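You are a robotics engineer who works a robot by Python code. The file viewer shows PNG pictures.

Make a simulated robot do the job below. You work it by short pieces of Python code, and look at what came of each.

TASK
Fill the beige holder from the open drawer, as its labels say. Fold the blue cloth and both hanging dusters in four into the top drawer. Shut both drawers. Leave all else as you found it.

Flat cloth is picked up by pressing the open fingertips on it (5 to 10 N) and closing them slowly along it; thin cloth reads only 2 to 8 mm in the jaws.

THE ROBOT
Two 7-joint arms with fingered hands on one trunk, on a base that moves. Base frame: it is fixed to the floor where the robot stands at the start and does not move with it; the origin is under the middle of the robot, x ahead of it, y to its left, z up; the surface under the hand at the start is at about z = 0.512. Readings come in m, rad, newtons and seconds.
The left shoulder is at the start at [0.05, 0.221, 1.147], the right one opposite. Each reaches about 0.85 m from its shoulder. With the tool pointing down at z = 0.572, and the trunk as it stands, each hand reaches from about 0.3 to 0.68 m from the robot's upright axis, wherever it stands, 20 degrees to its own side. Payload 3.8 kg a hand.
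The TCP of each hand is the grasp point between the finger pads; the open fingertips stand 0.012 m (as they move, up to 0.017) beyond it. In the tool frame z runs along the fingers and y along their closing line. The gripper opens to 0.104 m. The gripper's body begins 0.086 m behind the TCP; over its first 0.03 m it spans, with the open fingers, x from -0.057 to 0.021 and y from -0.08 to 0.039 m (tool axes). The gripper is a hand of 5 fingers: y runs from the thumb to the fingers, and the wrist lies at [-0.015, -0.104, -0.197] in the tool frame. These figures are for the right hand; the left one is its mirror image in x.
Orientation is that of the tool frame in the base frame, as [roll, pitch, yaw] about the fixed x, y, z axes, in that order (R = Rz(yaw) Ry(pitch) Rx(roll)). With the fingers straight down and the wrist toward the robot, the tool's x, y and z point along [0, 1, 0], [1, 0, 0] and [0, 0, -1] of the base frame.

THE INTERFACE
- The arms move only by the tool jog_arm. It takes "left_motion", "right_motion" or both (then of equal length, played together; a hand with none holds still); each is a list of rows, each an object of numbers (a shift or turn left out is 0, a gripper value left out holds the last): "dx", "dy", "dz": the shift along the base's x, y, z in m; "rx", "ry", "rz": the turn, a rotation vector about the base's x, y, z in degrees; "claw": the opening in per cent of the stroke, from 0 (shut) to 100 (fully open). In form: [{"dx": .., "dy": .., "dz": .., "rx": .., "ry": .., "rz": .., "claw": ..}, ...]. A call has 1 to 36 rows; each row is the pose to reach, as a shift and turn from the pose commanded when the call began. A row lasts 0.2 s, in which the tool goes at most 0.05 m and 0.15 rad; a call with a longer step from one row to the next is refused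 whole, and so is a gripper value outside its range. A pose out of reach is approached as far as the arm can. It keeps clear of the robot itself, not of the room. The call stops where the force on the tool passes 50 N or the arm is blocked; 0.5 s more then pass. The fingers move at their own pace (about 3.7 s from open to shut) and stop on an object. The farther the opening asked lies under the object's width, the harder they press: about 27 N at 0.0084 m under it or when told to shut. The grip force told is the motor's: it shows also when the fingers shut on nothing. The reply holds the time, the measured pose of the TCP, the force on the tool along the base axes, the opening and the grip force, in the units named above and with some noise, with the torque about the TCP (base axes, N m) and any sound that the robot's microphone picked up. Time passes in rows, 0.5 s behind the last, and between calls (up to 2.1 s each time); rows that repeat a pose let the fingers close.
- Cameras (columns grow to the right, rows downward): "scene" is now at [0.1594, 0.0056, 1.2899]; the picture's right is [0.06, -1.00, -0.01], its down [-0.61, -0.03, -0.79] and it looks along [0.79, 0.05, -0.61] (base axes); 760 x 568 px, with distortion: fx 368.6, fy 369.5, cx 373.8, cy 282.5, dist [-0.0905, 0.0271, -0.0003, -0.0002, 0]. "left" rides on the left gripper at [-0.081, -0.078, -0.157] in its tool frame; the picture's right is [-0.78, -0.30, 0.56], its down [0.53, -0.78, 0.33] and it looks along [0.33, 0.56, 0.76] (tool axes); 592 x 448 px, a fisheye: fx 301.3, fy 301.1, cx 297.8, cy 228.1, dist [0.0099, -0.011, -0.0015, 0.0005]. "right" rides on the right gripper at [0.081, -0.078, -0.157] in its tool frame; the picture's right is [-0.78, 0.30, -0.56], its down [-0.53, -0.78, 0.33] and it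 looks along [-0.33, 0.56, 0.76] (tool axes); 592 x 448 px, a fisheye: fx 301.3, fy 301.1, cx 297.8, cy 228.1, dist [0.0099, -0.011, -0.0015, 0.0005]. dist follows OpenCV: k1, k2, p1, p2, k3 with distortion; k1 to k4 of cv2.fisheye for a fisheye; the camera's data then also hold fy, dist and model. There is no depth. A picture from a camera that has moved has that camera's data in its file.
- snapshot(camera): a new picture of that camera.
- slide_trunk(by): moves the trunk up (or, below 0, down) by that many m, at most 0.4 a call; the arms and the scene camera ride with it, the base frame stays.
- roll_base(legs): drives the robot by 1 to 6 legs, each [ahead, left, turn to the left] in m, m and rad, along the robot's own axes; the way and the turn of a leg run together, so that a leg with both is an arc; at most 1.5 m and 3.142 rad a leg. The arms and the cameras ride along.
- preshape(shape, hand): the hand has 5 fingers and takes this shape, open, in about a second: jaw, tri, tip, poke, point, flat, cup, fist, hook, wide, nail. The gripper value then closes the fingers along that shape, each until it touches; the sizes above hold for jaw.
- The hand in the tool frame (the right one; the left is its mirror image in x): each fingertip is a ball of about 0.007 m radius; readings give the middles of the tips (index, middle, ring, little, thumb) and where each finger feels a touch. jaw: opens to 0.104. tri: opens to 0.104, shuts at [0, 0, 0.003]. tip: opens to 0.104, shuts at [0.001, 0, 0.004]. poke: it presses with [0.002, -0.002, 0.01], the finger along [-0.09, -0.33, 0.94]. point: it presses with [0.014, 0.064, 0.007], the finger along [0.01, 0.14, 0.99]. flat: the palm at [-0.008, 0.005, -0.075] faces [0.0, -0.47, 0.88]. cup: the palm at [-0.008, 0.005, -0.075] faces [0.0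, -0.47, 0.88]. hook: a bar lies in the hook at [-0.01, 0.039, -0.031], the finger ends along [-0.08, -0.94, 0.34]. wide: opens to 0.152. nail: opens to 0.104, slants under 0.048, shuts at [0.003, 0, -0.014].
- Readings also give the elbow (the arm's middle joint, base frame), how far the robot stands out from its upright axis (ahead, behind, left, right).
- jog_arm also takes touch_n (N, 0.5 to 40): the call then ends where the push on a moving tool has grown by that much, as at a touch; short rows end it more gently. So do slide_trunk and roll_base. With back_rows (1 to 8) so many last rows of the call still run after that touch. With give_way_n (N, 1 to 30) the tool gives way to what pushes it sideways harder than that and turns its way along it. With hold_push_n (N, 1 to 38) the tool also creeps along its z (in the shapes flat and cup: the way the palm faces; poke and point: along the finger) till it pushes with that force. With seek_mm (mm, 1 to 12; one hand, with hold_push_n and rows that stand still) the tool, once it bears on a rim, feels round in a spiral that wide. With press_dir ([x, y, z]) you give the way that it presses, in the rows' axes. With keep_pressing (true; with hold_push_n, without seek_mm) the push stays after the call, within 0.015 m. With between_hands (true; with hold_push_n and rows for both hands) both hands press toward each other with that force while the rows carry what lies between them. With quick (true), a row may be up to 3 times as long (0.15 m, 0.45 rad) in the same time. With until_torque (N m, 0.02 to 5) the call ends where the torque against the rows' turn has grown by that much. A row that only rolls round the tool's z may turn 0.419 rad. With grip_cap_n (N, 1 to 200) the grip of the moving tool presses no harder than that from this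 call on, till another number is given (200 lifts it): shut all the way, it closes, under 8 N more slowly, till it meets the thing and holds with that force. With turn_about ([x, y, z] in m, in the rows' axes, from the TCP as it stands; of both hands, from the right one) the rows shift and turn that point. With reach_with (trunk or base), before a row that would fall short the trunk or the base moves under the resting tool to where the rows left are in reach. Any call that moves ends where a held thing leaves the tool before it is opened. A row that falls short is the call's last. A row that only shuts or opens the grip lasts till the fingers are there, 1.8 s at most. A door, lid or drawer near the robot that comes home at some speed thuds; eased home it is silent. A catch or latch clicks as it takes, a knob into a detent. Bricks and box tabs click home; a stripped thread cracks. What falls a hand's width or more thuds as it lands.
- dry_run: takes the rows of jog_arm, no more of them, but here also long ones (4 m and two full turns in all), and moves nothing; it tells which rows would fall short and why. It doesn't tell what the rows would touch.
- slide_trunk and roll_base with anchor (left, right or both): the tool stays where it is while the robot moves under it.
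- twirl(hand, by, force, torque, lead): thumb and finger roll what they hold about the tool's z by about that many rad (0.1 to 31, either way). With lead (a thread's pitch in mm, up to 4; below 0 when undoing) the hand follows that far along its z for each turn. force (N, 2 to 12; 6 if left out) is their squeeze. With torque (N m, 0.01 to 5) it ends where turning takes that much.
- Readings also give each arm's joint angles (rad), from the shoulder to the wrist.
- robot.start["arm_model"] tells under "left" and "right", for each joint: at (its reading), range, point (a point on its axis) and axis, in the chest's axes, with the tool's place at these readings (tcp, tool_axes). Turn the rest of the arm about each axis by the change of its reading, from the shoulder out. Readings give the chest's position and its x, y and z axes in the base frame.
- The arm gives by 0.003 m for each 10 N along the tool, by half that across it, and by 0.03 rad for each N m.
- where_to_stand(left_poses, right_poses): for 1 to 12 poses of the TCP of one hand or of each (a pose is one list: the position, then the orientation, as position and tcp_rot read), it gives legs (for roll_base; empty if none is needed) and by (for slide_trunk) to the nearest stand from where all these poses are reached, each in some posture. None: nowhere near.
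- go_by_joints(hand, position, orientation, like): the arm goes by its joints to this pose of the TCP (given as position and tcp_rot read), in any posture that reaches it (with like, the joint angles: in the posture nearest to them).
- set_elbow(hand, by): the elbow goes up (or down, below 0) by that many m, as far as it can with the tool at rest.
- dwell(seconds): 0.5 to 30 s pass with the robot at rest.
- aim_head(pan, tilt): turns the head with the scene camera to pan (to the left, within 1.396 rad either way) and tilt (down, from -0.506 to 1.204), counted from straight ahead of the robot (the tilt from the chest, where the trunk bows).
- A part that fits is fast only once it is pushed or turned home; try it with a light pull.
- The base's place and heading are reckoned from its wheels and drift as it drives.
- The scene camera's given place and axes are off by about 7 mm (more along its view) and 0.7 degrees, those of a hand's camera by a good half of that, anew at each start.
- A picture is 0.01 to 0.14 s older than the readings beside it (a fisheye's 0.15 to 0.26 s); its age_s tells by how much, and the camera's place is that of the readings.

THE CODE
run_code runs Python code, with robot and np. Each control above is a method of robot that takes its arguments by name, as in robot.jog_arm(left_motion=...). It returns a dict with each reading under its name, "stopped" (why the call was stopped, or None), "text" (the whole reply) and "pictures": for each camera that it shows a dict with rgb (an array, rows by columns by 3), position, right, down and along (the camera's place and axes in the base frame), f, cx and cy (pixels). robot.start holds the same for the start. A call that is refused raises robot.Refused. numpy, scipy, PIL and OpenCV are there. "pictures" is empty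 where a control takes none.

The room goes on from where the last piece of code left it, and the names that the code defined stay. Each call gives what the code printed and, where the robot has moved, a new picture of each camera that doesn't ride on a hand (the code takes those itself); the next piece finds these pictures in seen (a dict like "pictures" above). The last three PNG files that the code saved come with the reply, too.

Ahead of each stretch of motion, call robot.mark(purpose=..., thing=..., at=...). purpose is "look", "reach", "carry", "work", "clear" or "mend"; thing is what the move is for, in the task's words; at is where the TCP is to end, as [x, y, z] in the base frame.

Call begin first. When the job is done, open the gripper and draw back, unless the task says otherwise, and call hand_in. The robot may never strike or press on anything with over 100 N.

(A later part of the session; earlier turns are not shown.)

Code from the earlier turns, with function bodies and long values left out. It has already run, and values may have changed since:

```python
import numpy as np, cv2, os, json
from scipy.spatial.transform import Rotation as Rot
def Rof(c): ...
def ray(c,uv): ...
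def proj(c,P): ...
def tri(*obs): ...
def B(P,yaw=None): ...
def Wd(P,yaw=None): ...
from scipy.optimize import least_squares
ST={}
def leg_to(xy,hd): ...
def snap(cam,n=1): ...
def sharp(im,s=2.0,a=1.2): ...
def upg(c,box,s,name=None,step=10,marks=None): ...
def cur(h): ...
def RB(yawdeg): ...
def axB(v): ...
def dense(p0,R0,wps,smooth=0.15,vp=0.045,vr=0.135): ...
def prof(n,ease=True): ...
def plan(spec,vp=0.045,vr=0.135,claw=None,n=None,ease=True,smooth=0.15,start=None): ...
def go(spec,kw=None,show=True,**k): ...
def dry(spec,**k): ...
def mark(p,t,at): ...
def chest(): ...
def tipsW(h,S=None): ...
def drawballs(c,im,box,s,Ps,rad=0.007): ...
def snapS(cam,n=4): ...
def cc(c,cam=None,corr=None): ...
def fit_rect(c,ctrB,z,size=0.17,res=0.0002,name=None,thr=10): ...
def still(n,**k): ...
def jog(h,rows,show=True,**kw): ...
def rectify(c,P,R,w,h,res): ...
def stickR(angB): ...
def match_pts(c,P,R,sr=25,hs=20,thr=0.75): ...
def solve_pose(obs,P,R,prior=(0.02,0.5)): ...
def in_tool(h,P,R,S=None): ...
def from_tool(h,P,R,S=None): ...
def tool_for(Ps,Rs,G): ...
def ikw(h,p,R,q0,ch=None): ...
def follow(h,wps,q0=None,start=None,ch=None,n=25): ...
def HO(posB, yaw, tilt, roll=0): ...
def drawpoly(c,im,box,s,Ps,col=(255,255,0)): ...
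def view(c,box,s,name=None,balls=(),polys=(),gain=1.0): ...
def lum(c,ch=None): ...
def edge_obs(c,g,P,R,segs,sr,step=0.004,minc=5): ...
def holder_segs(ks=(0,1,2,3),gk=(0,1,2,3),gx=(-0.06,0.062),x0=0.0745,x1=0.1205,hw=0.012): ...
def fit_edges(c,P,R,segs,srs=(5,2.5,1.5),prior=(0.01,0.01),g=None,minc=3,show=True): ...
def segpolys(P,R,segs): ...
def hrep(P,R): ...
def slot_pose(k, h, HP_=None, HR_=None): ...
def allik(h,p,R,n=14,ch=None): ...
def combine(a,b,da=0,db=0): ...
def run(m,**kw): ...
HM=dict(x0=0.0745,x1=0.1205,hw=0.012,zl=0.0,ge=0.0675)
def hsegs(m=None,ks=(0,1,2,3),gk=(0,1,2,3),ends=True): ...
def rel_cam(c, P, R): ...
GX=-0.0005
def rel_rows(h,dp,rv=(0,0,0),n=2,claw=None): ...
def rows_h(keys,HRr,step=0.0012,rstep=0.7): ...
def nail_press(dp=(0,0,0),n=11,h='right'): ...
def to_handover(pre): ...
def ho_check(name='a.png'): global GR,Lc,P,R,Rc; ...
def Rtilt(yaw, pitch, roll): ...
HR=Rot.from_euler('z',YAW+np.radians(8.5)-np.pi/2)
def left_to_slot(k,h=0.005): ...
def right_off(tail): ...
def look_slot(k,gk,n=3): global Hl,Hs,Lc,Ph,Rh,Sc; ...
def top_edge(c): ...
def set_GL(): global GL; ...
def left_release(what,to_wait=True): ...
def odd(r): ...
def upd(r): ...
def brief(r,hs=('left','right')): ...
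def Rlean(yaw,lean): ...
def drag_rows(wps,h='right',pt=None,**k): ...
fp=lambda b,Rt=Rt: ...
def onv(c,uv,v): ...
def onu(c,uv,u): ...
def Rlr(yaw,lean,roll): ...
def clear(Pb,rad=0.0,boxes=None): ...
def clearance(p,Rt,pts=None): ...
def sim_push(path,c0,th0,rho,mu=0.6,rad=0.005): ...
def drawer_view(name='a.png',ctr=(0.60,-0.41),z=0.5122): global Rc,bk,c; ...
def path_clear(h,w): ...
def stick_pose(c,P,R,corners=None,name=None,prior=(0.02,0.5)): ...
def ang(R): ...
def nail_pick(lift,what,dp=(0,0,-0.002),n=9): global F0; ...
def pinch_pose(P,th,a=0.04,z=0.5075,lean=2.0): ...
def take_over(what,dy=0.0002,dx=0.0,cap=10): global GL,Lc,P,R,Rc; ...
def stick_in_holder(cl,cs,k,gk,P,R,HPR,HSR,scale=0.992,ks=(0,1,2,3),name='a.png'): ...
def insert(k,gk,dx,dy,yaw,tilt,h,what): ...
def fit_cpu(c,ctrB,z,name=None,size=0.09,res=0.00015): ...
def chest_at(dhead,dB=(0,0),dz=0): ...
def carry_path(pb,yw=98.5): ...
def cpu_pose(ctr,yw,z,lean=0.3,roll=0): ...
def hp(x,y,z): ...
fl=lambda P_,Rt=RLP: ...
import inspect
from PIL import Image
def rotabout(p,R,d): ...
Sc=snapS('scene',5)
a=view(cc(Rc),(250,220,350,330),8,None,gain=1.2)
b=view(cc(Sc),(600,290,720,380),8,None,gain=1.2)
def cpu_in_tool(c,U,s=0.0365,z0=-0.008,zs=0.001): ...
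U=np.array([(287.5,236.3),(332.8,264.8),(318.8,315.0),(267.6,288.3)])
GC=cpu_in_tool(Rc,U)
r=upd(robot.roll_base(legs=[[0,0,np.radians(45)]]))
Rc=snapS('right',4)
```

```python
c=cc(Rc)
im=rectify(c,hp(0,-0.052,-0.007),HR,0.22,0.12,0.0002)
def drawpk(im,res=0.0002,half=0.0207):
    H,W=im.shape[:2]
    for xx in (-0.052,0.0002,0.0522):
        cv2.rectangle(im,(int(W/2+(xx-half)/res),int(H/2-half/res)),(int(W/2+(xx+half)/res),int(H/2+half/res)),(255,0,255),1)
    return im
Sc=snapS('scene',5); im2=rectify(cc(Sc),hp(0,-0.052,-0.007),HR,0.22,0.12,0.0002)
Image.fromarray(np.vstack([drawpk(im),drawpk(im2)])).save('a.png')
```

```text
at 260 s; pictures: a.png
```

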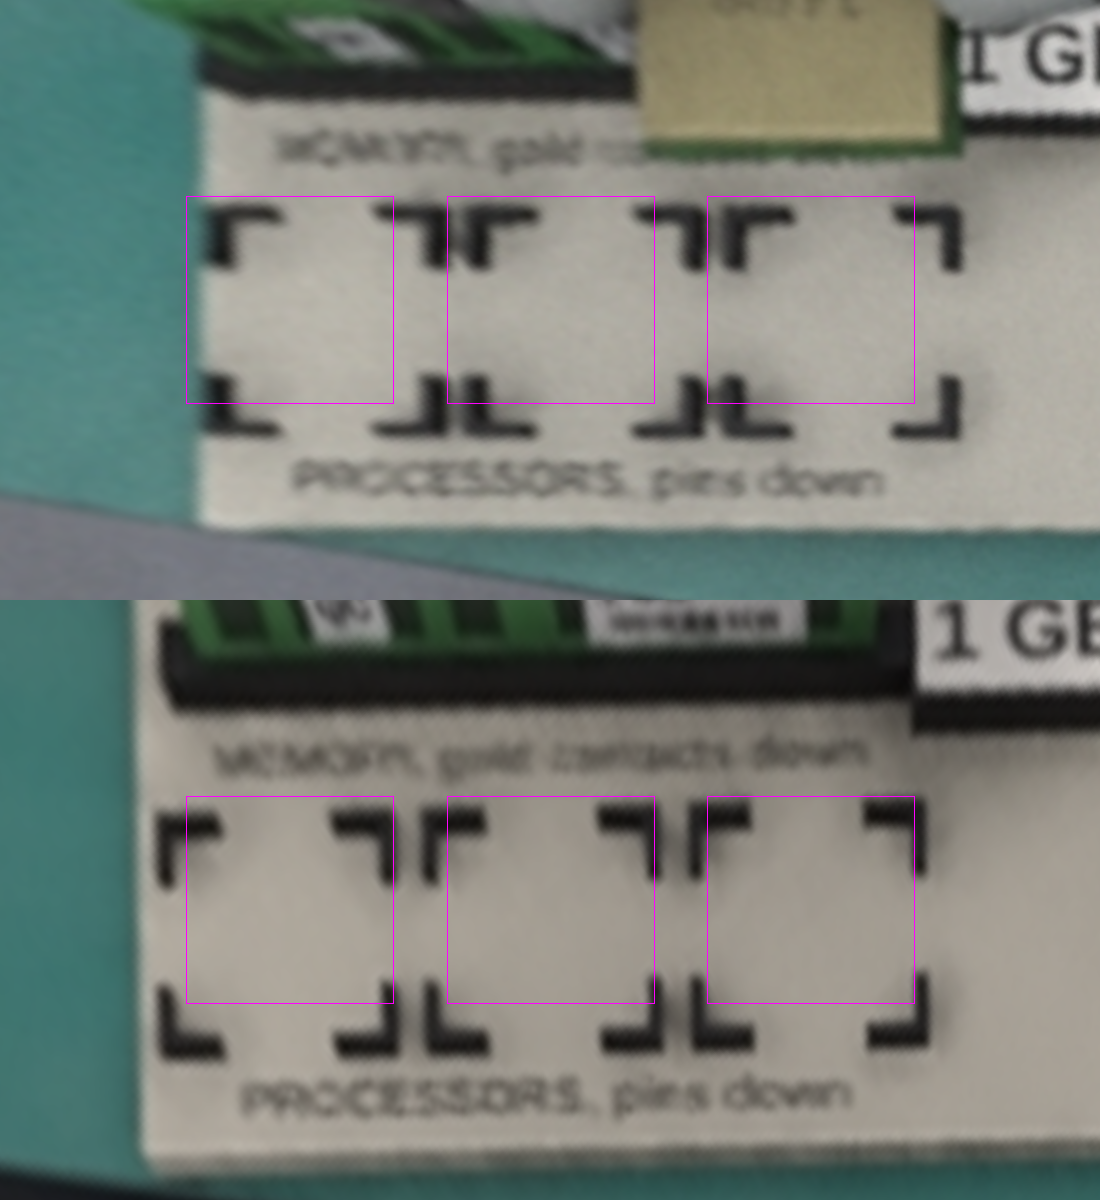

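```python
PKX=np.array([-0.052,0.0,0.052]); PK=dict(half=0.0207,t=0.0025,L=0.0105,h=0.004)
def pk_sd(X,Y,pk,which=(0,1,2)):
    sd=np.full(X.shape,1.0)
    for i in which:
        ax,ay=np.abs(X-PKX[i]),np.abs(Y); a=pk['half']; b=a+pk['t']; l=a-pk['L']
        s1=np.maximum(np.maximum(a-ax,ax-b),np.maximum(l-ay,ay-b)); s2=np.maximum(np.maximum(a-ay,ay-b),np.maximum(l-ax,ax-b))
        sd=np.minimum(sd,np.minimum(s1,s2))
    return sd
def rays_grid(c,box):
    x0,y0,x1,y1=box; U=np.dstack(np.meshgrid(np.arange(x0,x1),np.arange(y0,y1))).astype(float)
    try:
        D=ray(c,U.reshape(-1,2)); assert D.shape==(U.size//2,3)
    except Exception: D=np.array([ray(c,u) for u in U.reshape(-1,2)])
    return D.reshape(U.shape[0],U.shape[1],3)
def fit_pockets(c,P,R,shape=False,which=(0,1,2),excl=None,tilt=0.003,sig=(3,1.2,0.0),pz=0.02,show=None):
    # frame: centre of the middle pocket on the plate
    O=P+R.apply(np.array([[x,y,0] for x in(-0.084,0.084) for y in(-0.03,0.03)])); u=proj(c,O); H,W=c['rgb'].shape[:2]
    box=[max(0,int(u[:,0].min())-8),max(0,int(u[:,1].min())-8),min(W,int(u[:,0].max())+8),min(H,int(u[:,1].max())+8)]
    D=rays_grid(c,box); rgb=c['rgb'][box[1]:box[3],box[0]:box[2]].astype(np.float32); g=rgb.mean(2)
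    pk=dict(PK); x=np.r_[np.zeros(6),pk['half'],pk['t'],pk['L'],pk['h'],0.9]; px=np.linalg.norm(P-c['position'])/c['f']
    def model(x,s):
        Rn=Rot.from_rotvec(x[3:6])*R; o=Rn.inv().apply(c['position']-P-x[:3]); d=D@Rn.as_matrix(); pk=dict(half=x[6],t=x[7],L=x[8],h=x[9]); sd=1
        for z in np.linspace(0,x[9],6):
            t=(z-o[2])/d[...,2]; X=o[0]+t*d[...,0]; Y=o[1]+t*d[...,1]; sd=np.minimum(sd,pk_sd(X,Y,pk,which))
        m=np.clip(0.5-sd/px,0,1); return cv2.GaussianBlur(m,(0,0),np.hypot(s,x[10])),sd,X,Y
    for s in sig:
        m,sd,X,Y=model(x,s); gs=cv2.GaussianBlur(g,(0,0),s) if s else g
        M=(sd<(0.0025+s*px*1.5))&(X>-0.0775)&(np.abs(Y)<0.0265+s*px)
        if excl is not None: M&=~excl[box[1]:box[3],box[0]:box[2]]
        def f(y):
            xx=x.copy(); xx[:len(y)]=y; m=model(xx,s)[0][M]; A=np.c_[np.ones(len(m)),X[M]*(1-m),Y[M]*(1-m),m]; k=np.linalg.lstsq(A,gs[M],rcond=None)[0]
            return np.r_[(A@k-gs[M])/10,3*y[3:5]/tilt,3*y[2]/pz]
        n=11 if shape and not s else 6
        r=least_squares(lambda y:f(y*sc[:n]),x[:n]/(sc:=np.array([.001]*3+[.01]*3+[.001]*4+[.3]))[:n]+1e-9,loss='soft_l1',diff_step=None,x_scale=1,max_nfev=25,jac=lambda y:np.array([(f((y+0.05*e)*sc[:n])-f((y-0.05*e)*sc[:n]))/0.1 for e in np.eye(n)]).T); x[:n]=r.x*sc[:n]
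    Pn,Rn=P+x[:3],Rot.from_rotvec(x[3:6])*R; print('pockets res',np.sqrt(np.mean(r.fun**2)).round(2),'shape',x[6:].round(4),end=' '); hrep(Pn,Rn)
    return Pn,Rn
import time; t0=time.time()
PKr=fit_pockets(cc(Rc),hp(0.007,-0.056,-0.011),HR,shape=True); PKs=fit_pockets(cc(Sc),hp(-0.002,-0.056,-0.011),HR,shape=True); print(time.time()-t0)
im=rectify(cc(Rc),PKr[0]+[0,0,0.004],PKr[1],0.22,0.12,0.0002); im2=rectify(cc(Sc),PKs[0]+[0,0,0.004],PKs[1],0.22,0.12,0.0002)
Image.fromarray(np.vstack([drawpk(im),drawpk(im2)])).save('a.png')
```

```text
pockets res 1.03 shape [0.0208 0.0025 0.0096 0.0045 1.0271] [0.7651 0.408  0.8259] [-0.45  0.52  8.44]
pockets res 1.03 shape [0.0205 0.0031 0.0094 0.0031 0.9109] [0.7559 0.4111 0.838 ] [-0.54 -0.08  9.53]
3.3619298934936523
at 260 s; pictures: a.png
```

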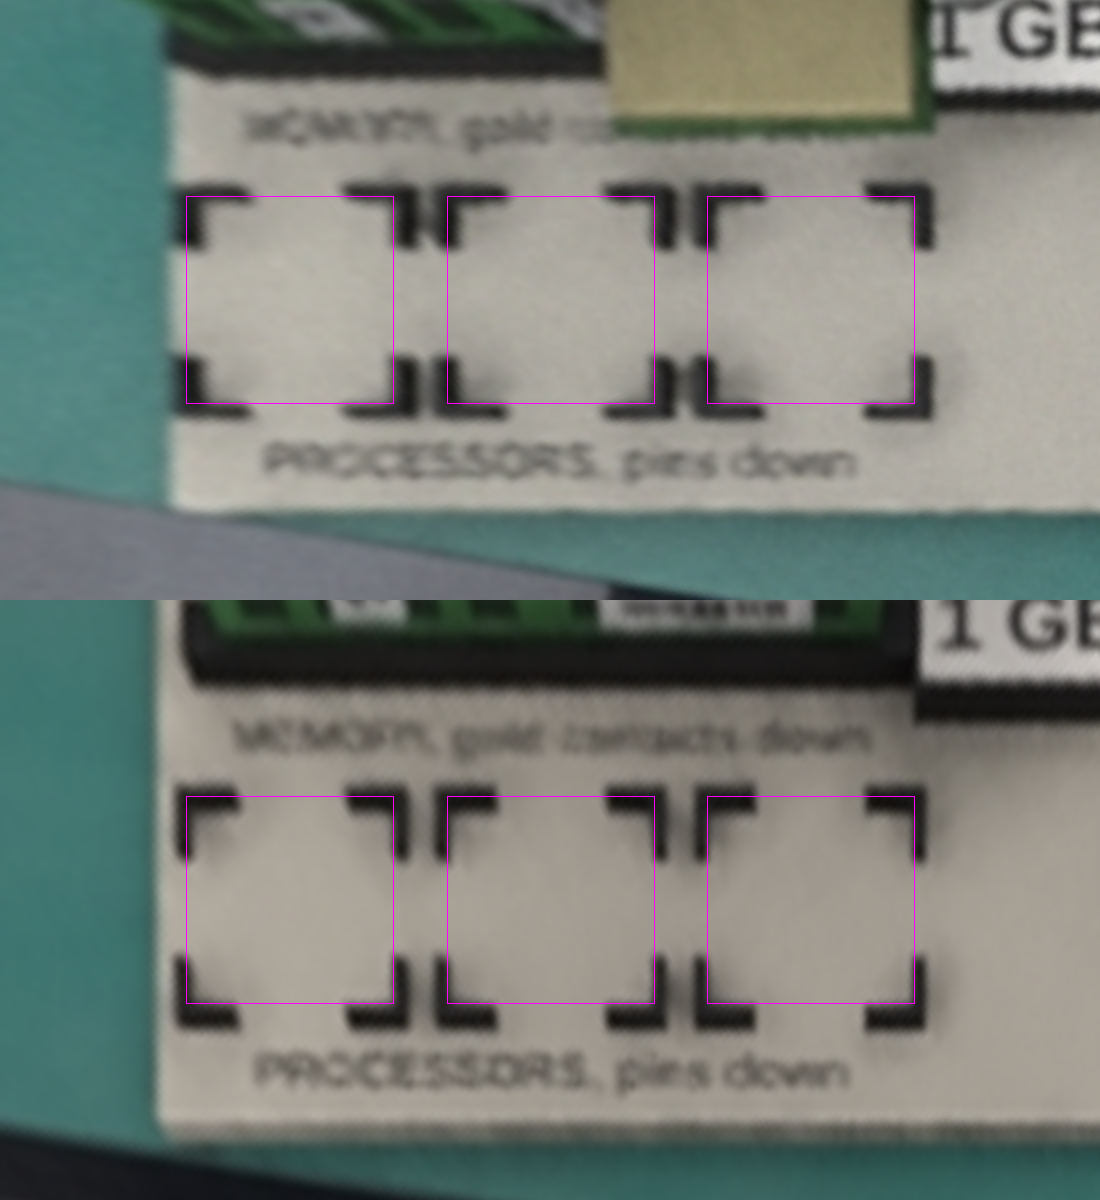

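```python
PK.update(half=0.0208,t=0.0025,L=0.0096,h=0.0044)
FLIP=Rot.from_matrix([[0,-1,0],[-1,0,0],[0,0,-1]])  # tool axes in holder axes
print(np.round((PKr[1]*FLIP).as_matrix()-RB(98.44).as_matrix(),2))
def cpu_to(i,h,PKp,GC,lev=0.6):
    Rh=Rot.from_euler('z',PKp[1].as_euler('xyz')[2]); rv=GC[1].as_rotvec()*[lev,lev,1]
    Rt=Rh*FLIP*Rot.from_rotvec(rv).inv(); top=PKp[0]+Rh.apply([PKX[i],0,0])+[0,0,0.004+h]
    return top-Rt.apply(GC[0]),Rt
p,Rt=cpu_to(0,0.011,PKr,GC); w=[(p+Wd([-0.002,-0.02,0.04]),Rt),(p,Rt)]; print(B(p)); dry({'right':w})
print(follow('right',w)[:4])
```

```text
[[ 0.    0.   -0.01]
 [ 0.   -0.    0.01]
 [ 0.01  0.01  0.  ]]
[0.7592 0.4605 0.8292]
6 rows: every row is in reach
right fingertips at the last pose, as now bent (base frame): [[0.649, 0.618, 0.844], [0.669, 0.597, 0.888], [0.685, 0.6, 0.895], [0.697, 0.602, 0.899], [0.667, 0.571, 0.844]]
(array([-0.7919,  2.4525,  0.6923,  1.9993,  1.7059, -0.3216,  0.2014]), np.float64(0.0001967690933201068), np.float64(0.11308235501358022), np.float64(1.1287003183577484))
at 260 s; pictures: scene
```

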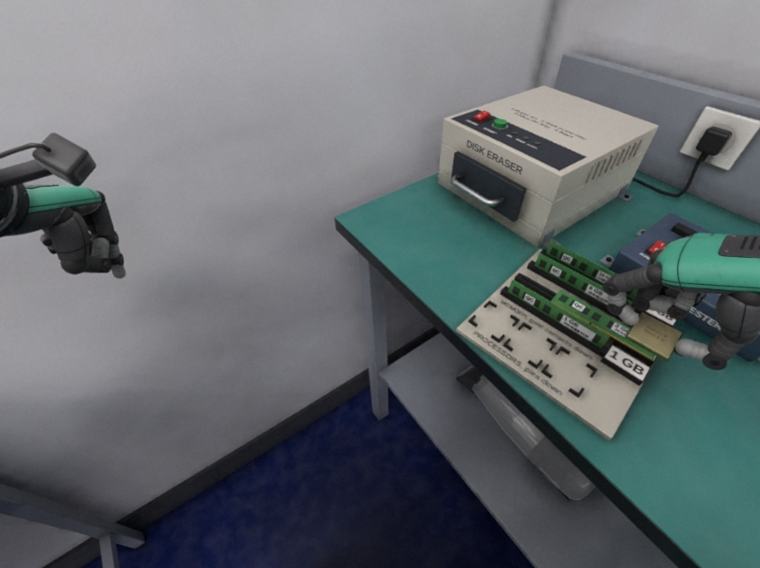

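```python
mark("carry","processor to its pocket in the holder",p-[0,0,0.011])
r=go({'right':w},vp=0.035)
Rc=snapS('right',5); Sc=snapS('scene',5)
a=view(cc(Rc),(220,170,400,400),4,None,gain=1.2); u=proj(cc(Sc),p).astype(int); b=view(cc(Sc),(u[0]-60,u[1]-50,u[0]+60,u[1]+65),8,None,gain=1.2)
Image.fromarray(np.hstack([a,b])).save('a.png')
```

```text
t 261.7 stopped: None
  right B [0.7587 0.4603 0.8297] F [0.0, -1.6, -0.7]  w 0.0347 gf 6.1 elb [0.84 0.08 1.19] q [-0.83  2.41  0.74  2.    1.66 -0.36  0.22] touch [[0.0009, 0.0194, -0.0116], None, None, None, [-0.0013, -0.0194, -0.0104]]
at 262 s; pictures: scene, a.png
```

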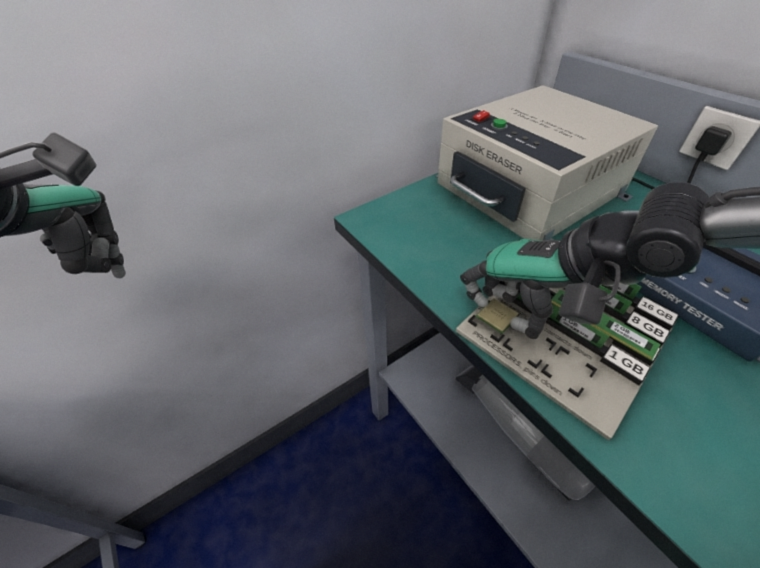

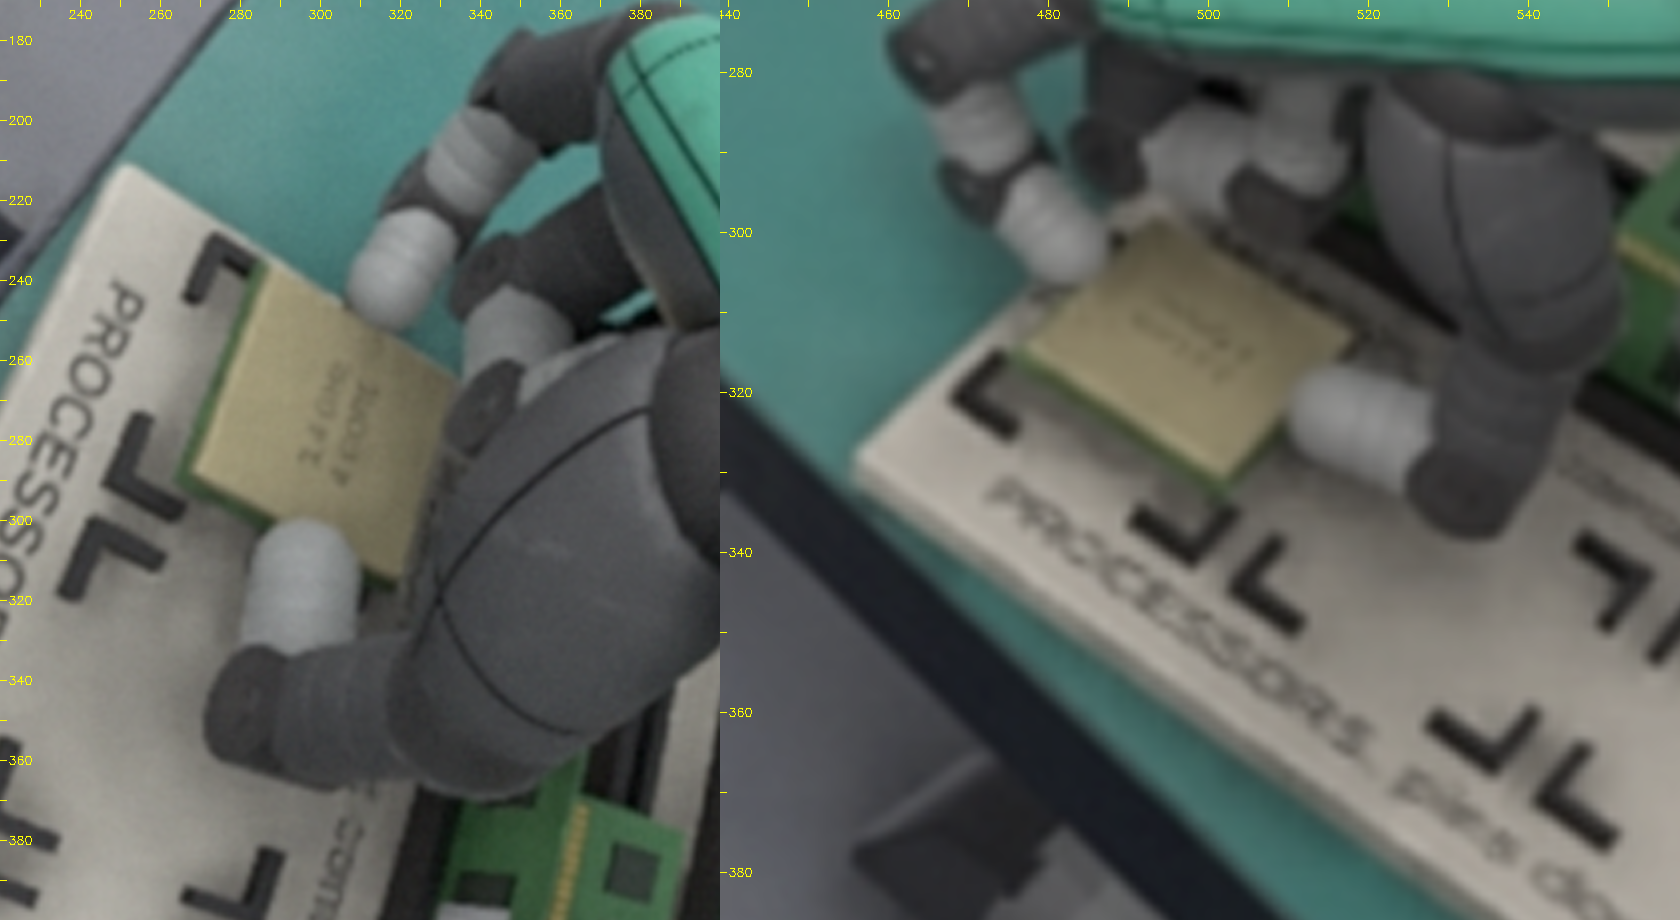

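```python
def polymask(c,pts):
    m=np.zeros(c['rgb'].shape[:2],np.uint8); cv2.fillPoly(m,[np.array(pts,np.int32)],1); return m>0
HANDM=polymask(Rc,[(283,228),(260,292),(278,303),(277,328),(266,340),(268,364),(300,374),(350,378),(420,340),(470,448),(592,448),(592,100),(340,170),(305,220)])
PKr=fit_pockets(cc(Rc),*PKr,excl=HANDM,sig=(1.5,0.0))
def cpu_vs(PKp,i,P,R):
    o=PKp[1].inv().apply(P-PKp[0])-[PKX[i],0,0]; rv=np.degrees((PKp[1].inv()*R*FLIP.inv()).as_rotvec()); print('cpu top vs pocket mm',(o*1e3).round(1),'rot',rv.round(1)); return o,rv
o,rv=cpu_vs(PKr,0,*from_tool('right',*GC))
SQ=np.array([[1,1,0],[-1,1,0],[-1,-1,0],[1,-1,0]])*0.01825
Pc,Rcp=from_tool('right',*GC)
a=view(cc(Rc),(220,200,360,340),6,None,polys=[Pc+Rcp.apply(SQ)]+[PKr[0]+PKr[1].apply(SQ*0.0208/0.01825+[x,0,0.0044]) for x in PKX],gain=1.2)
Image.fromarray(a).save('a.png')
# scene camera: corners in pocket frame, triangulated with the hand camera
a_,b_=rel_cam(cc(Rc),*PKr),rel_cam(cc(Sc),*PKs)
for ur,us in [((287.5,236.3),(477.2,314.6)),((267.6,288.3),(502.0,329.8)),((318.8,315.0),(518.5,312.6))]:
    Pt,e=tri((a_,ur),(b_,us)); print(((Pt-[PKX[0],0,0])*1e3).round(1),e)
```

```text
pockets res 3.28 shape [0.0208 0.0025 0.0096 0.0044 0.9   ] [0.7651 0.408  0.8259] [-0.45  0.52  8.44]
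cpu top vs pocket mm [-0.  -0.6 15. ] rot [ 1.5 -0.7 -0.1]
[-14.4 -20.4  19.3] [0.0001, 0.0001]
[ 21.3 -20.7  21.4] [0.0002, 0.0002]
[22.7 11.8 26. ] [0.0002, 0.0002]
at 262 s; pictures: a.png
```

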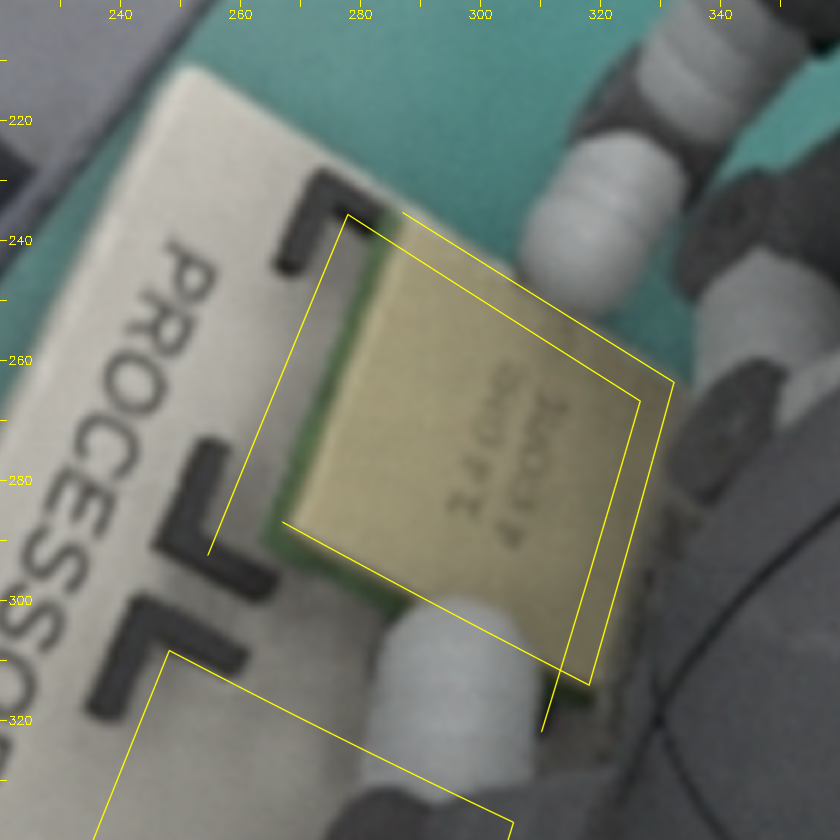

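```python
src=inspect.getsource(fit_pockets).replace('+1e-9','')
exec(src)
PKr=fit_pockets(cc(Rc),*PKr,excl=HANDM,sig=(3,1.5,0.0))
def cpu_world(c,U,s=0.0365):
    S=c['ST']; p=np.array(S['right_position']); Rt=Rot.from_euler('xyz',S['right_tcp_rot']); G=cpu_in_tool(c,U,s); return p+Rt.apply(G[0]),Rt*G[1]
Pc,Rcp=cpu_world(Rc,U); o,rv=cpu_vs(PKr,0,Pc,Rcp)
a=view(cc(Rc),(220,200,360,340),6,None,polys=[Pc+Rcp.apply(SQ)]+[PKr[0]+PKr[1].apply(SQ*0.0208/0.01825+[x,0,0.0044]) for x in PKX],gain=1.2)
Image.fromarray(a).save('a.png')
a_,b_=rel_cam(cc(Rc),*PKr),rel_cam(cc(Sc),*PKs)
for ur,us in [((287.5,236.3),(477.2,314.6)),((267.6,288.3),(502.0,329.8)),((318.8,315.0),(518.5,312.6))]:
    Pt,e=tri((a_,ur),(b_,us)); print(((Pt-[PKX[0],0,0])*1e3).round(1),e)
```

```text
pockets res 1.49 shape [0.0208 0.0025 0.0096 0.0044 0.9   ] [0.7632 0.4092 0.8258] [-1.31 -0.35  8.11]
cpu top in tool [ 0.0016 -0.0011 -0.0117] [ 1.  -2.7 -0.1] 0.036500000002266365 0.19
cpu top vs pocket mm [ 2.2  1.1 16. ] rot [2.4 0.1 0.3]
[-15.6 -17.6  15.7] [0.0001, 0.0001]
[ 20.4 -17.1  16.3] [0.0007, 0.0007]
[20.8 18.4 18.5] [0.0002, 0.0002]
at 262 s; pictures: a.png
```

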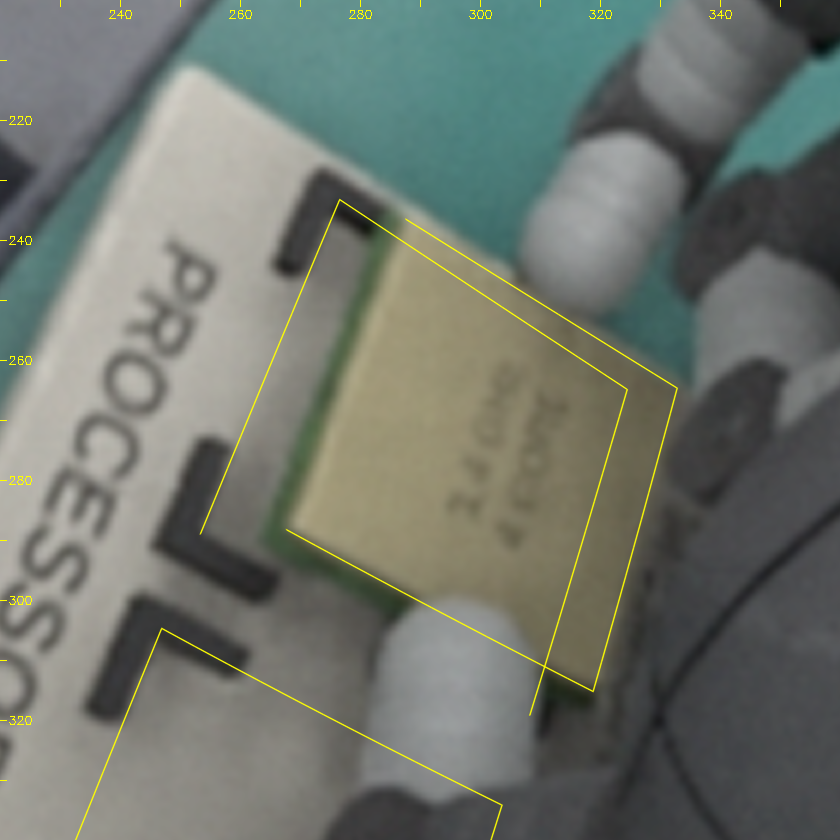

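```python
Rh_=Rot.from_euler('z',PKr[1].as_euler('xyz')[2]); z0=ST['right_position'][2]
mark("carry","processor to its pocket in the holder",np.array(ST['right_position'])-[0,0,0.012])
rows=rows_h([(-0.0023,-0.0008,-0.005,-1,0,-0.2),(-0.0023,-0.0008,-0.016,-1,0,-0.2)],Rh_,step=0.002)
r=jog('right',rows,touch_n=2); print('sank',z0-r['right_position'][2],r['right_torque'])
Rc=snapS('right',4); Sc=snapS('scene',4)
a=view(cc(Rc),(220,170,400,400),4,None,gain=1.2); u=proj(cc(Sc),p).astype(int); b=view(cc(Sc),(u[0]-60,u[1]-50,u[0]+60,u[1]+65),8,None,gain=1.2)
Image.fromarray(np.hstack([a,b])).save('a.png')
```

```text
!! stopped in row 7 (right hand): the force on the tool changed by as much as was asked; the commanded pose now lies on the row's line, as far along as the tool got
t 263.6 stopped: stopped in row 7 (right hand): the force on the tool changed by as much as was asked; the 
  right B [0.7586 0.4632 0.8208] F [-0.3, -1.1, 0.9]  w 0.0347 gf 6.2 elb [0.84 0.08 1.19] q [-0.86  2.43  0.75  1.98  1.66 -0.35  0.21] touch [[0.0002, 0.0202, -0.0096], None, None, None, [-0.0008, -0.0202, -0.0094]]
sank 0.008900000000000019 [0.11, -0.01, -0.04]
at 264 s; pictures: scene, a.png
```

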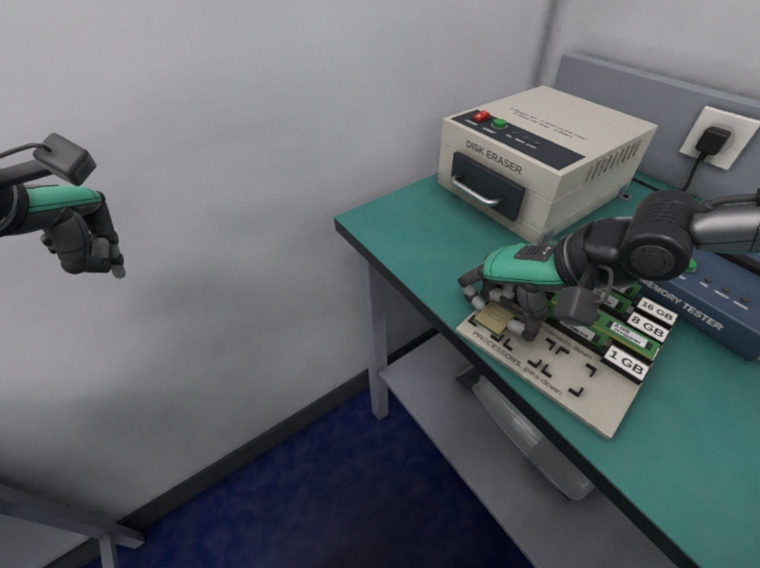

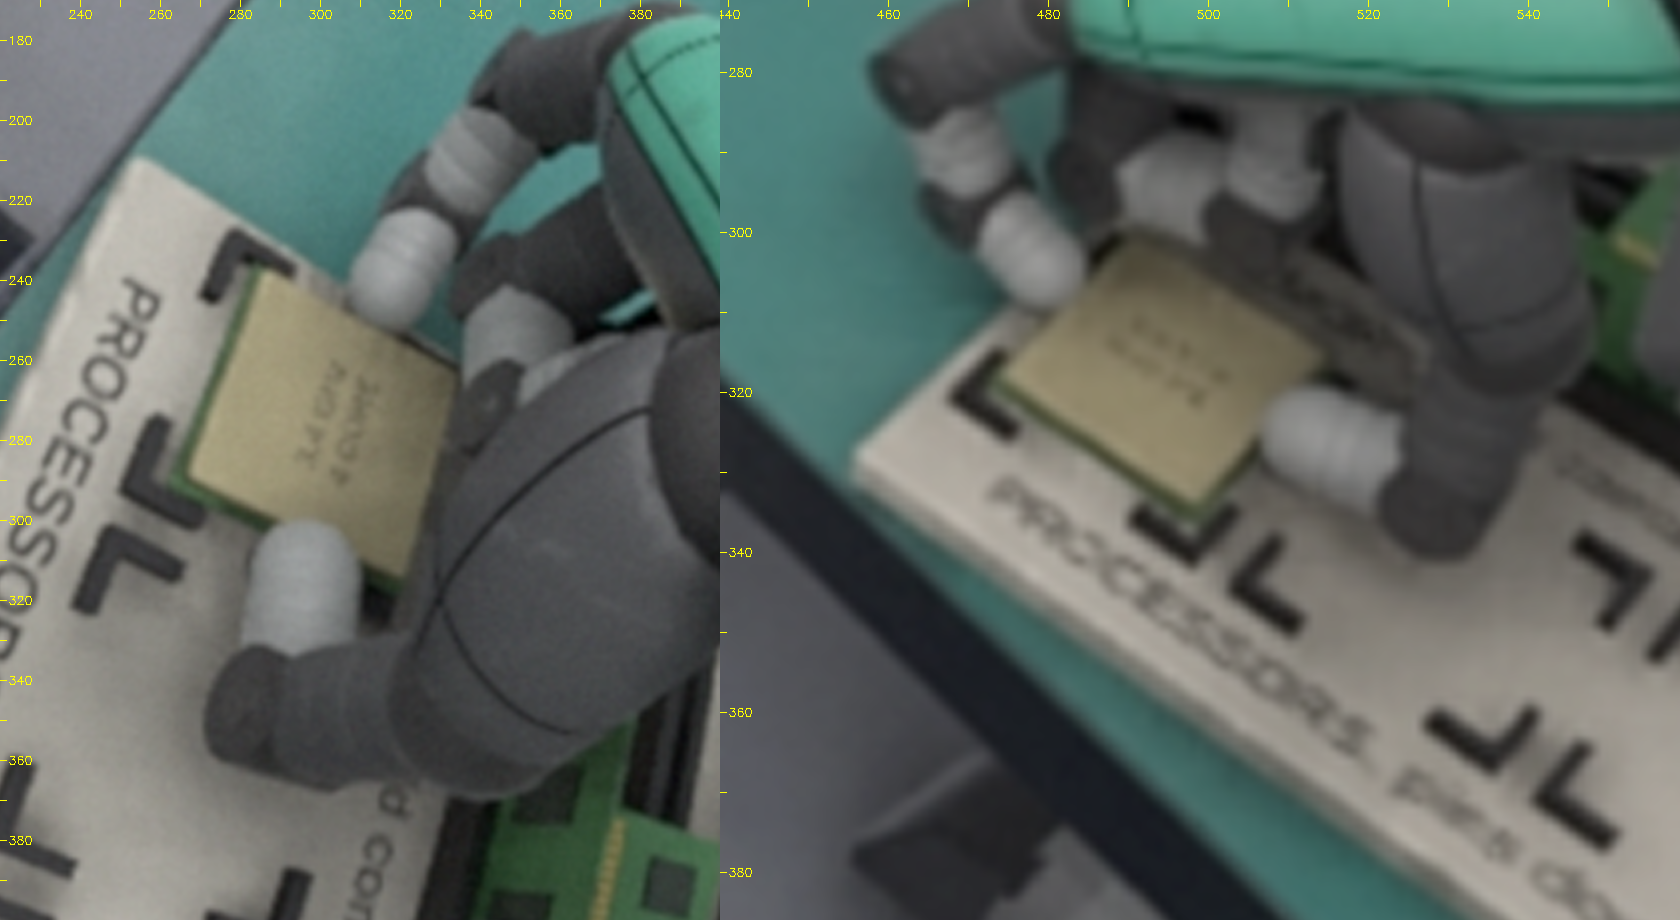

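```python
a=view(cc(Rc),(245,215,345,335),9,'a.png',gain=1.3); b=view(cc(Sc),(460,285,530,350),14,'b.png',gain=1.3)
PKr2=fit_pockets(cc(Rc),*PKr,excl=HANDM,sig=(1.5,0.0))
```

```text
pockets res 1.5 shape [0.0208 0.0025 0.0096 0.0044 0.9   ] [0.7635 0.4093 0.8252] [-1.32 -0.38  8.2 ]
at 264 s; pictures: a.png, b.png
```

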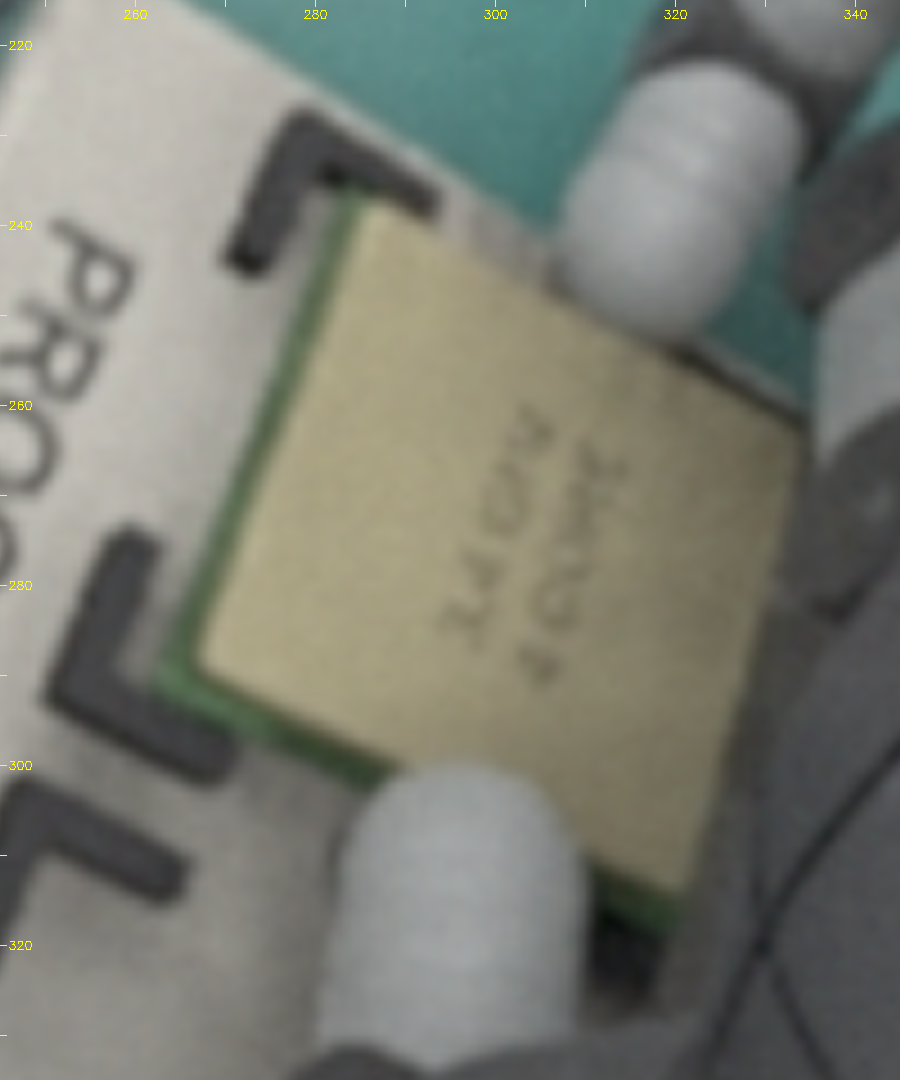

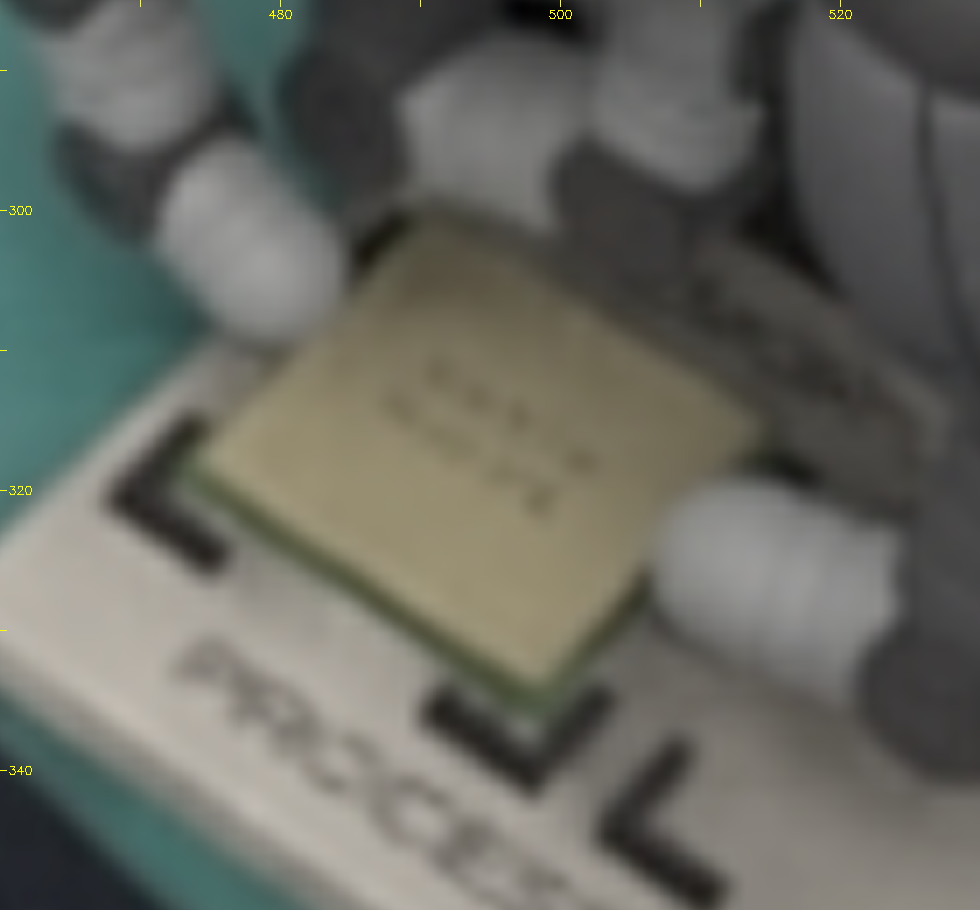

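```python
U2=np.array([(285.9,236.9),(334.3,262.8),(320.8,314.4),(266.8,288.9)])
Pc,Rcp=cpu_world(Rc,U2); o,rv=cpu_vs(PKr2,0,Pc,Rcp)
print(((PKr2[1].inv().apply(Pc+Rcp.apply(SQ)-PKr2[0])-[PKX[0],0,0])*1e3).round(1))
a_,b_=rel_cam(cc(Rc),*PKr2),rel_cam(cc(Sc),*PKs)
for ur,us in zip(U2,[(474.0,317.8),(490.5,300.0),(514.7,315.5),(498.4,333.7)]):
    Pt,e=tri((a_,ur),(b_,us)); print(((Pt-[PKX[0],0,0])*1e3).round(1),e)
```

```text
cpu top in tool [ 0.0021 -0.0014 -0.0124] [ 0.9 -7.5 -0.9] 0.03649999999546321 0.12
cpu top vs pocket mm [-0.5  1.   8.4] rot [6.6 0.2 1. ]
[[-18.4 -17.5   6.4]
 [-19.   18.8  10.6]
 [ 17.5  19.4  10.5]
 [ 18.1 -16.8   6.3]]
[-18.4 -17.4   6.3] [0.0, 0.0]
[-18.6  18.3  11.1] [0.0001, 0.0001]
[17.3 19.9  9.2] [0.0004, 0.0004]
[ 17.6 -16.5   5.7] [0.0001, 0.0001]
at 264 s; pictures: none, as the robot has not moved
```

```python
z0=ST['right_position'][2]
rows=rows_h([(0.0004,-0.0016,0.0002,0,0,-0.8),(0.0004,-0.0014,-0.005,0,0,-0.8)],Rh_,step=0.001)
r=jog('right',rows,touch_n=2); print('sank',z0-r['right_position'][2],r['right_torque'])
Rc=snapS('right',4); Sc=snapS('scene',4)
a=view(cc(Rc),(245,215,345,335),8,None,gain=1.3); b=view(cc(Sc),(460,280,530,360),12,None,gain=1.3); Image.fromarray(np.hstack([a,b])).save('a.png')
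```

```text
!! stopped in row 5 (right hand): the force on the tool changed by as much as was asked; the commanded pose now lies on the row's line, as far along as the tool got
t 265.1 stopped: stopped in row 5 (right hand): the force on the tool changed by as much as was asked; the 
  right B [0.757  0.4624 0.8208] F [0.1, -0.3, 1.3]  w 0.0347 gf 6.1 elb [0.84 0.08 1.19] q [-0.85  2.44  0.74  1.99  1.64 -0.34  0.26] touch [[0.0, 0.0209, -0.0101], None, None, None, [-0.0011, -0.0194, -0.0082]]
sank 0.0 [0.04, 0.01, -0.02]
at 265 s; pictures: scene, a.png
```

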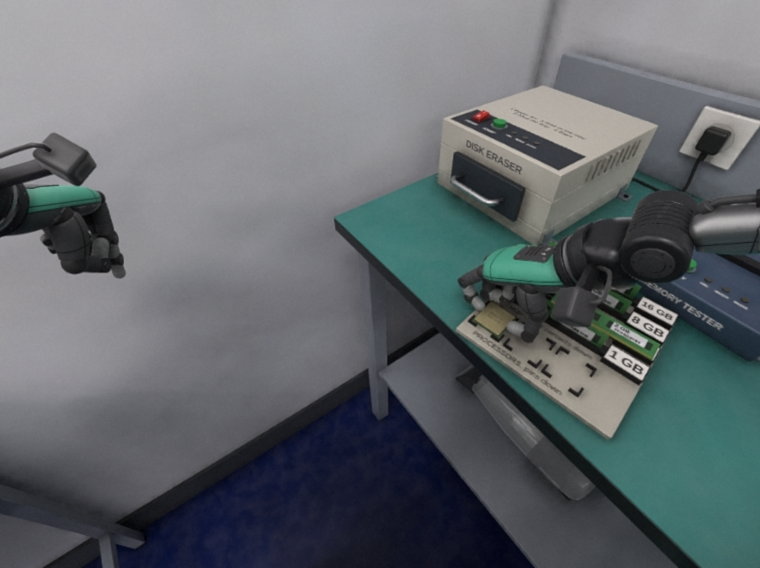

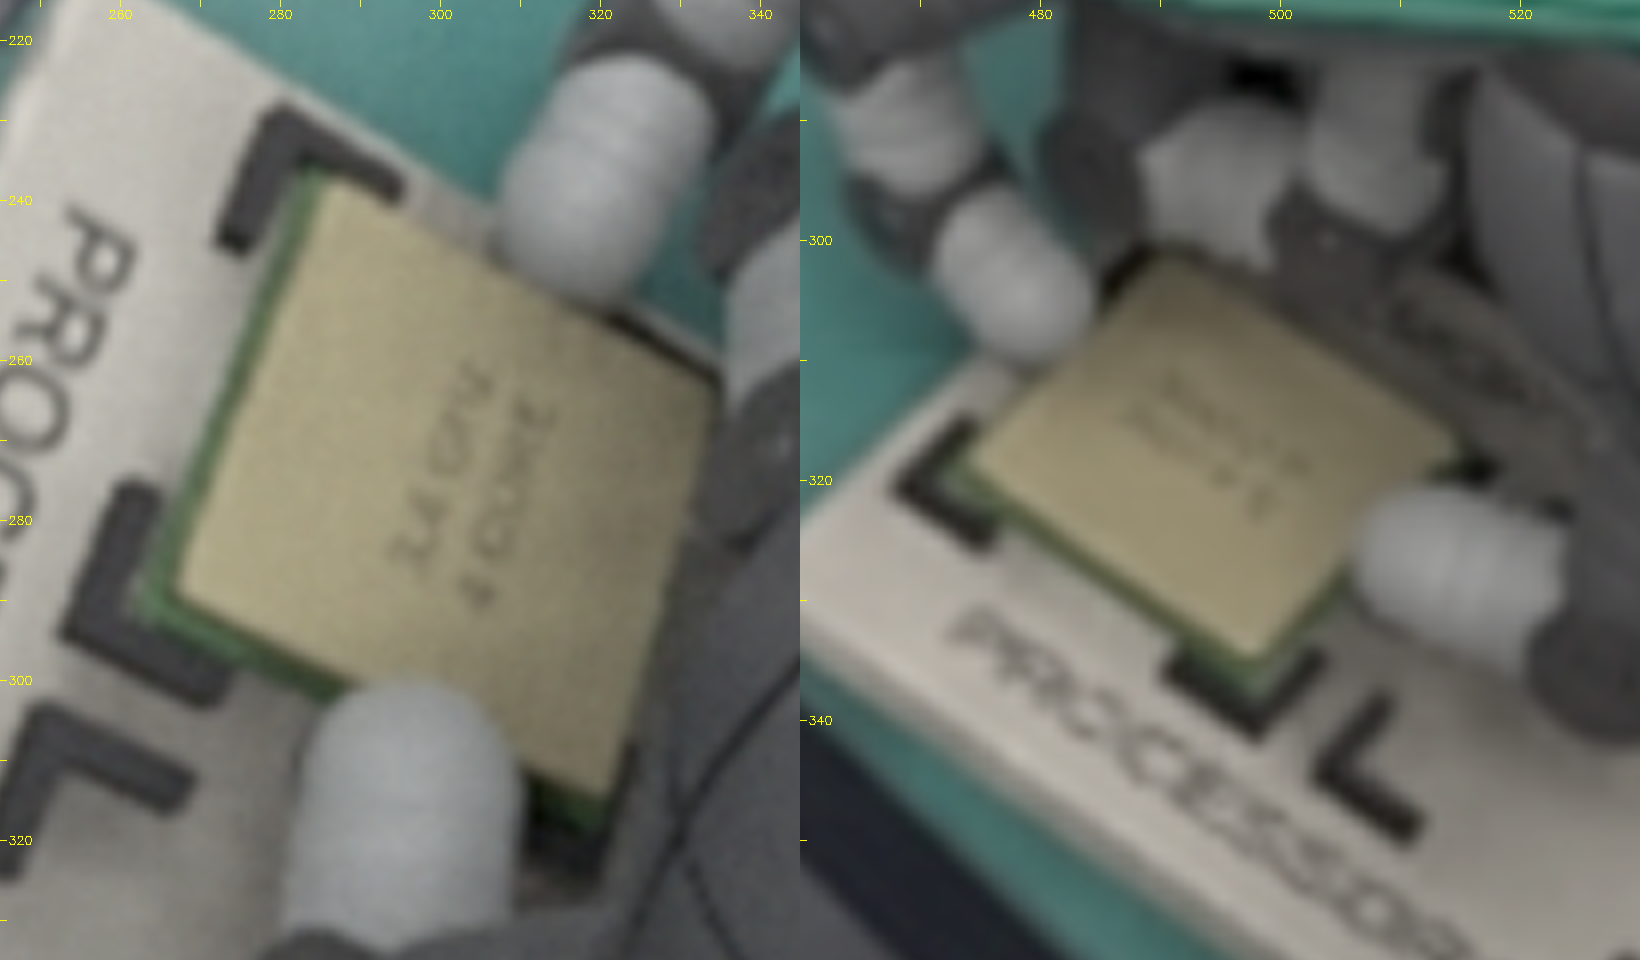

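```python
U2=np.array([(285.8,237.3),(333.8,263.9),(320.5,314.6),(267.0,289.0)])
PKr2=fit_pockets(cc(Rc),*PKr,excl=HANDM,sig=(1.5,0.0))
Pc,Rcp=cpu_world(Rc,U2); o,rv=cpu_vs(PKr2,0,Pc,Rcp)
print(((PKr2[1].inv().apply(Pc+Rcp.apply(SQ)-PKr2[0])-[PKX[0],0,0])*1e3).round(1))
a_,b_=rel_cam(cc(Rc),*PKr2),rel_cam(cc(Sc),*PKs)
for ur,us in zip(U2,[(473.4,318.2),(489.8,301.0),(514.7,316.8),(498.0,334.6)]):
    Pt,e=tri((a_,ur),(b_,us)); print(((Pt-[PKX[0],0,0])*1e3).round(1),e)
print((PKr2[1].inv().apply(tipsW('right')-PKr2[0])-[PKX[0],0,0])*1e3)
```

```text
pockets res 1.54 shape [0.0208 0.0025 0.0096 0.0044 0.9   ] [0.7635 0.4093 0.8253] [-1.52 -0.25  8.19]
cpu top in tool [ 0.0018 -0.0013 -0.012 ] [ 1.8 -7.  -0.6] 0.03649999999008592 0.16
cpu top vs pocket mm [-0.1 -0.3  7.8] rot [ 6.  -1.1 -0.1]
[[-18.4 -18.4   5.6]
 [-18.3  17.9   9.4]
 [ 18.2  17.8  10.1]
 [ 18.1 -18.5   6.3]]
[-18.5 -18.4   5.7] [0.0003, 0.0003]
[-19.4  19.1   7.6] [0.0001, 0.0001]
[18.7 16.9 10.5] [0.0005, 0.0005]
[ 18.2 -18.5   6.5] [0.0001, 0.0001]
[[-24.9264  -0.0036   9.5117]
 [  0.9064  11.196   54.4782]
 [  3.5928  27.7918  61.454 ]
 [  5.4969  39.2655  66.7293]
 [ 24.5003   0.4507  10.5364]]
at 265 s; pictures: none, as the robot has not moved
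```

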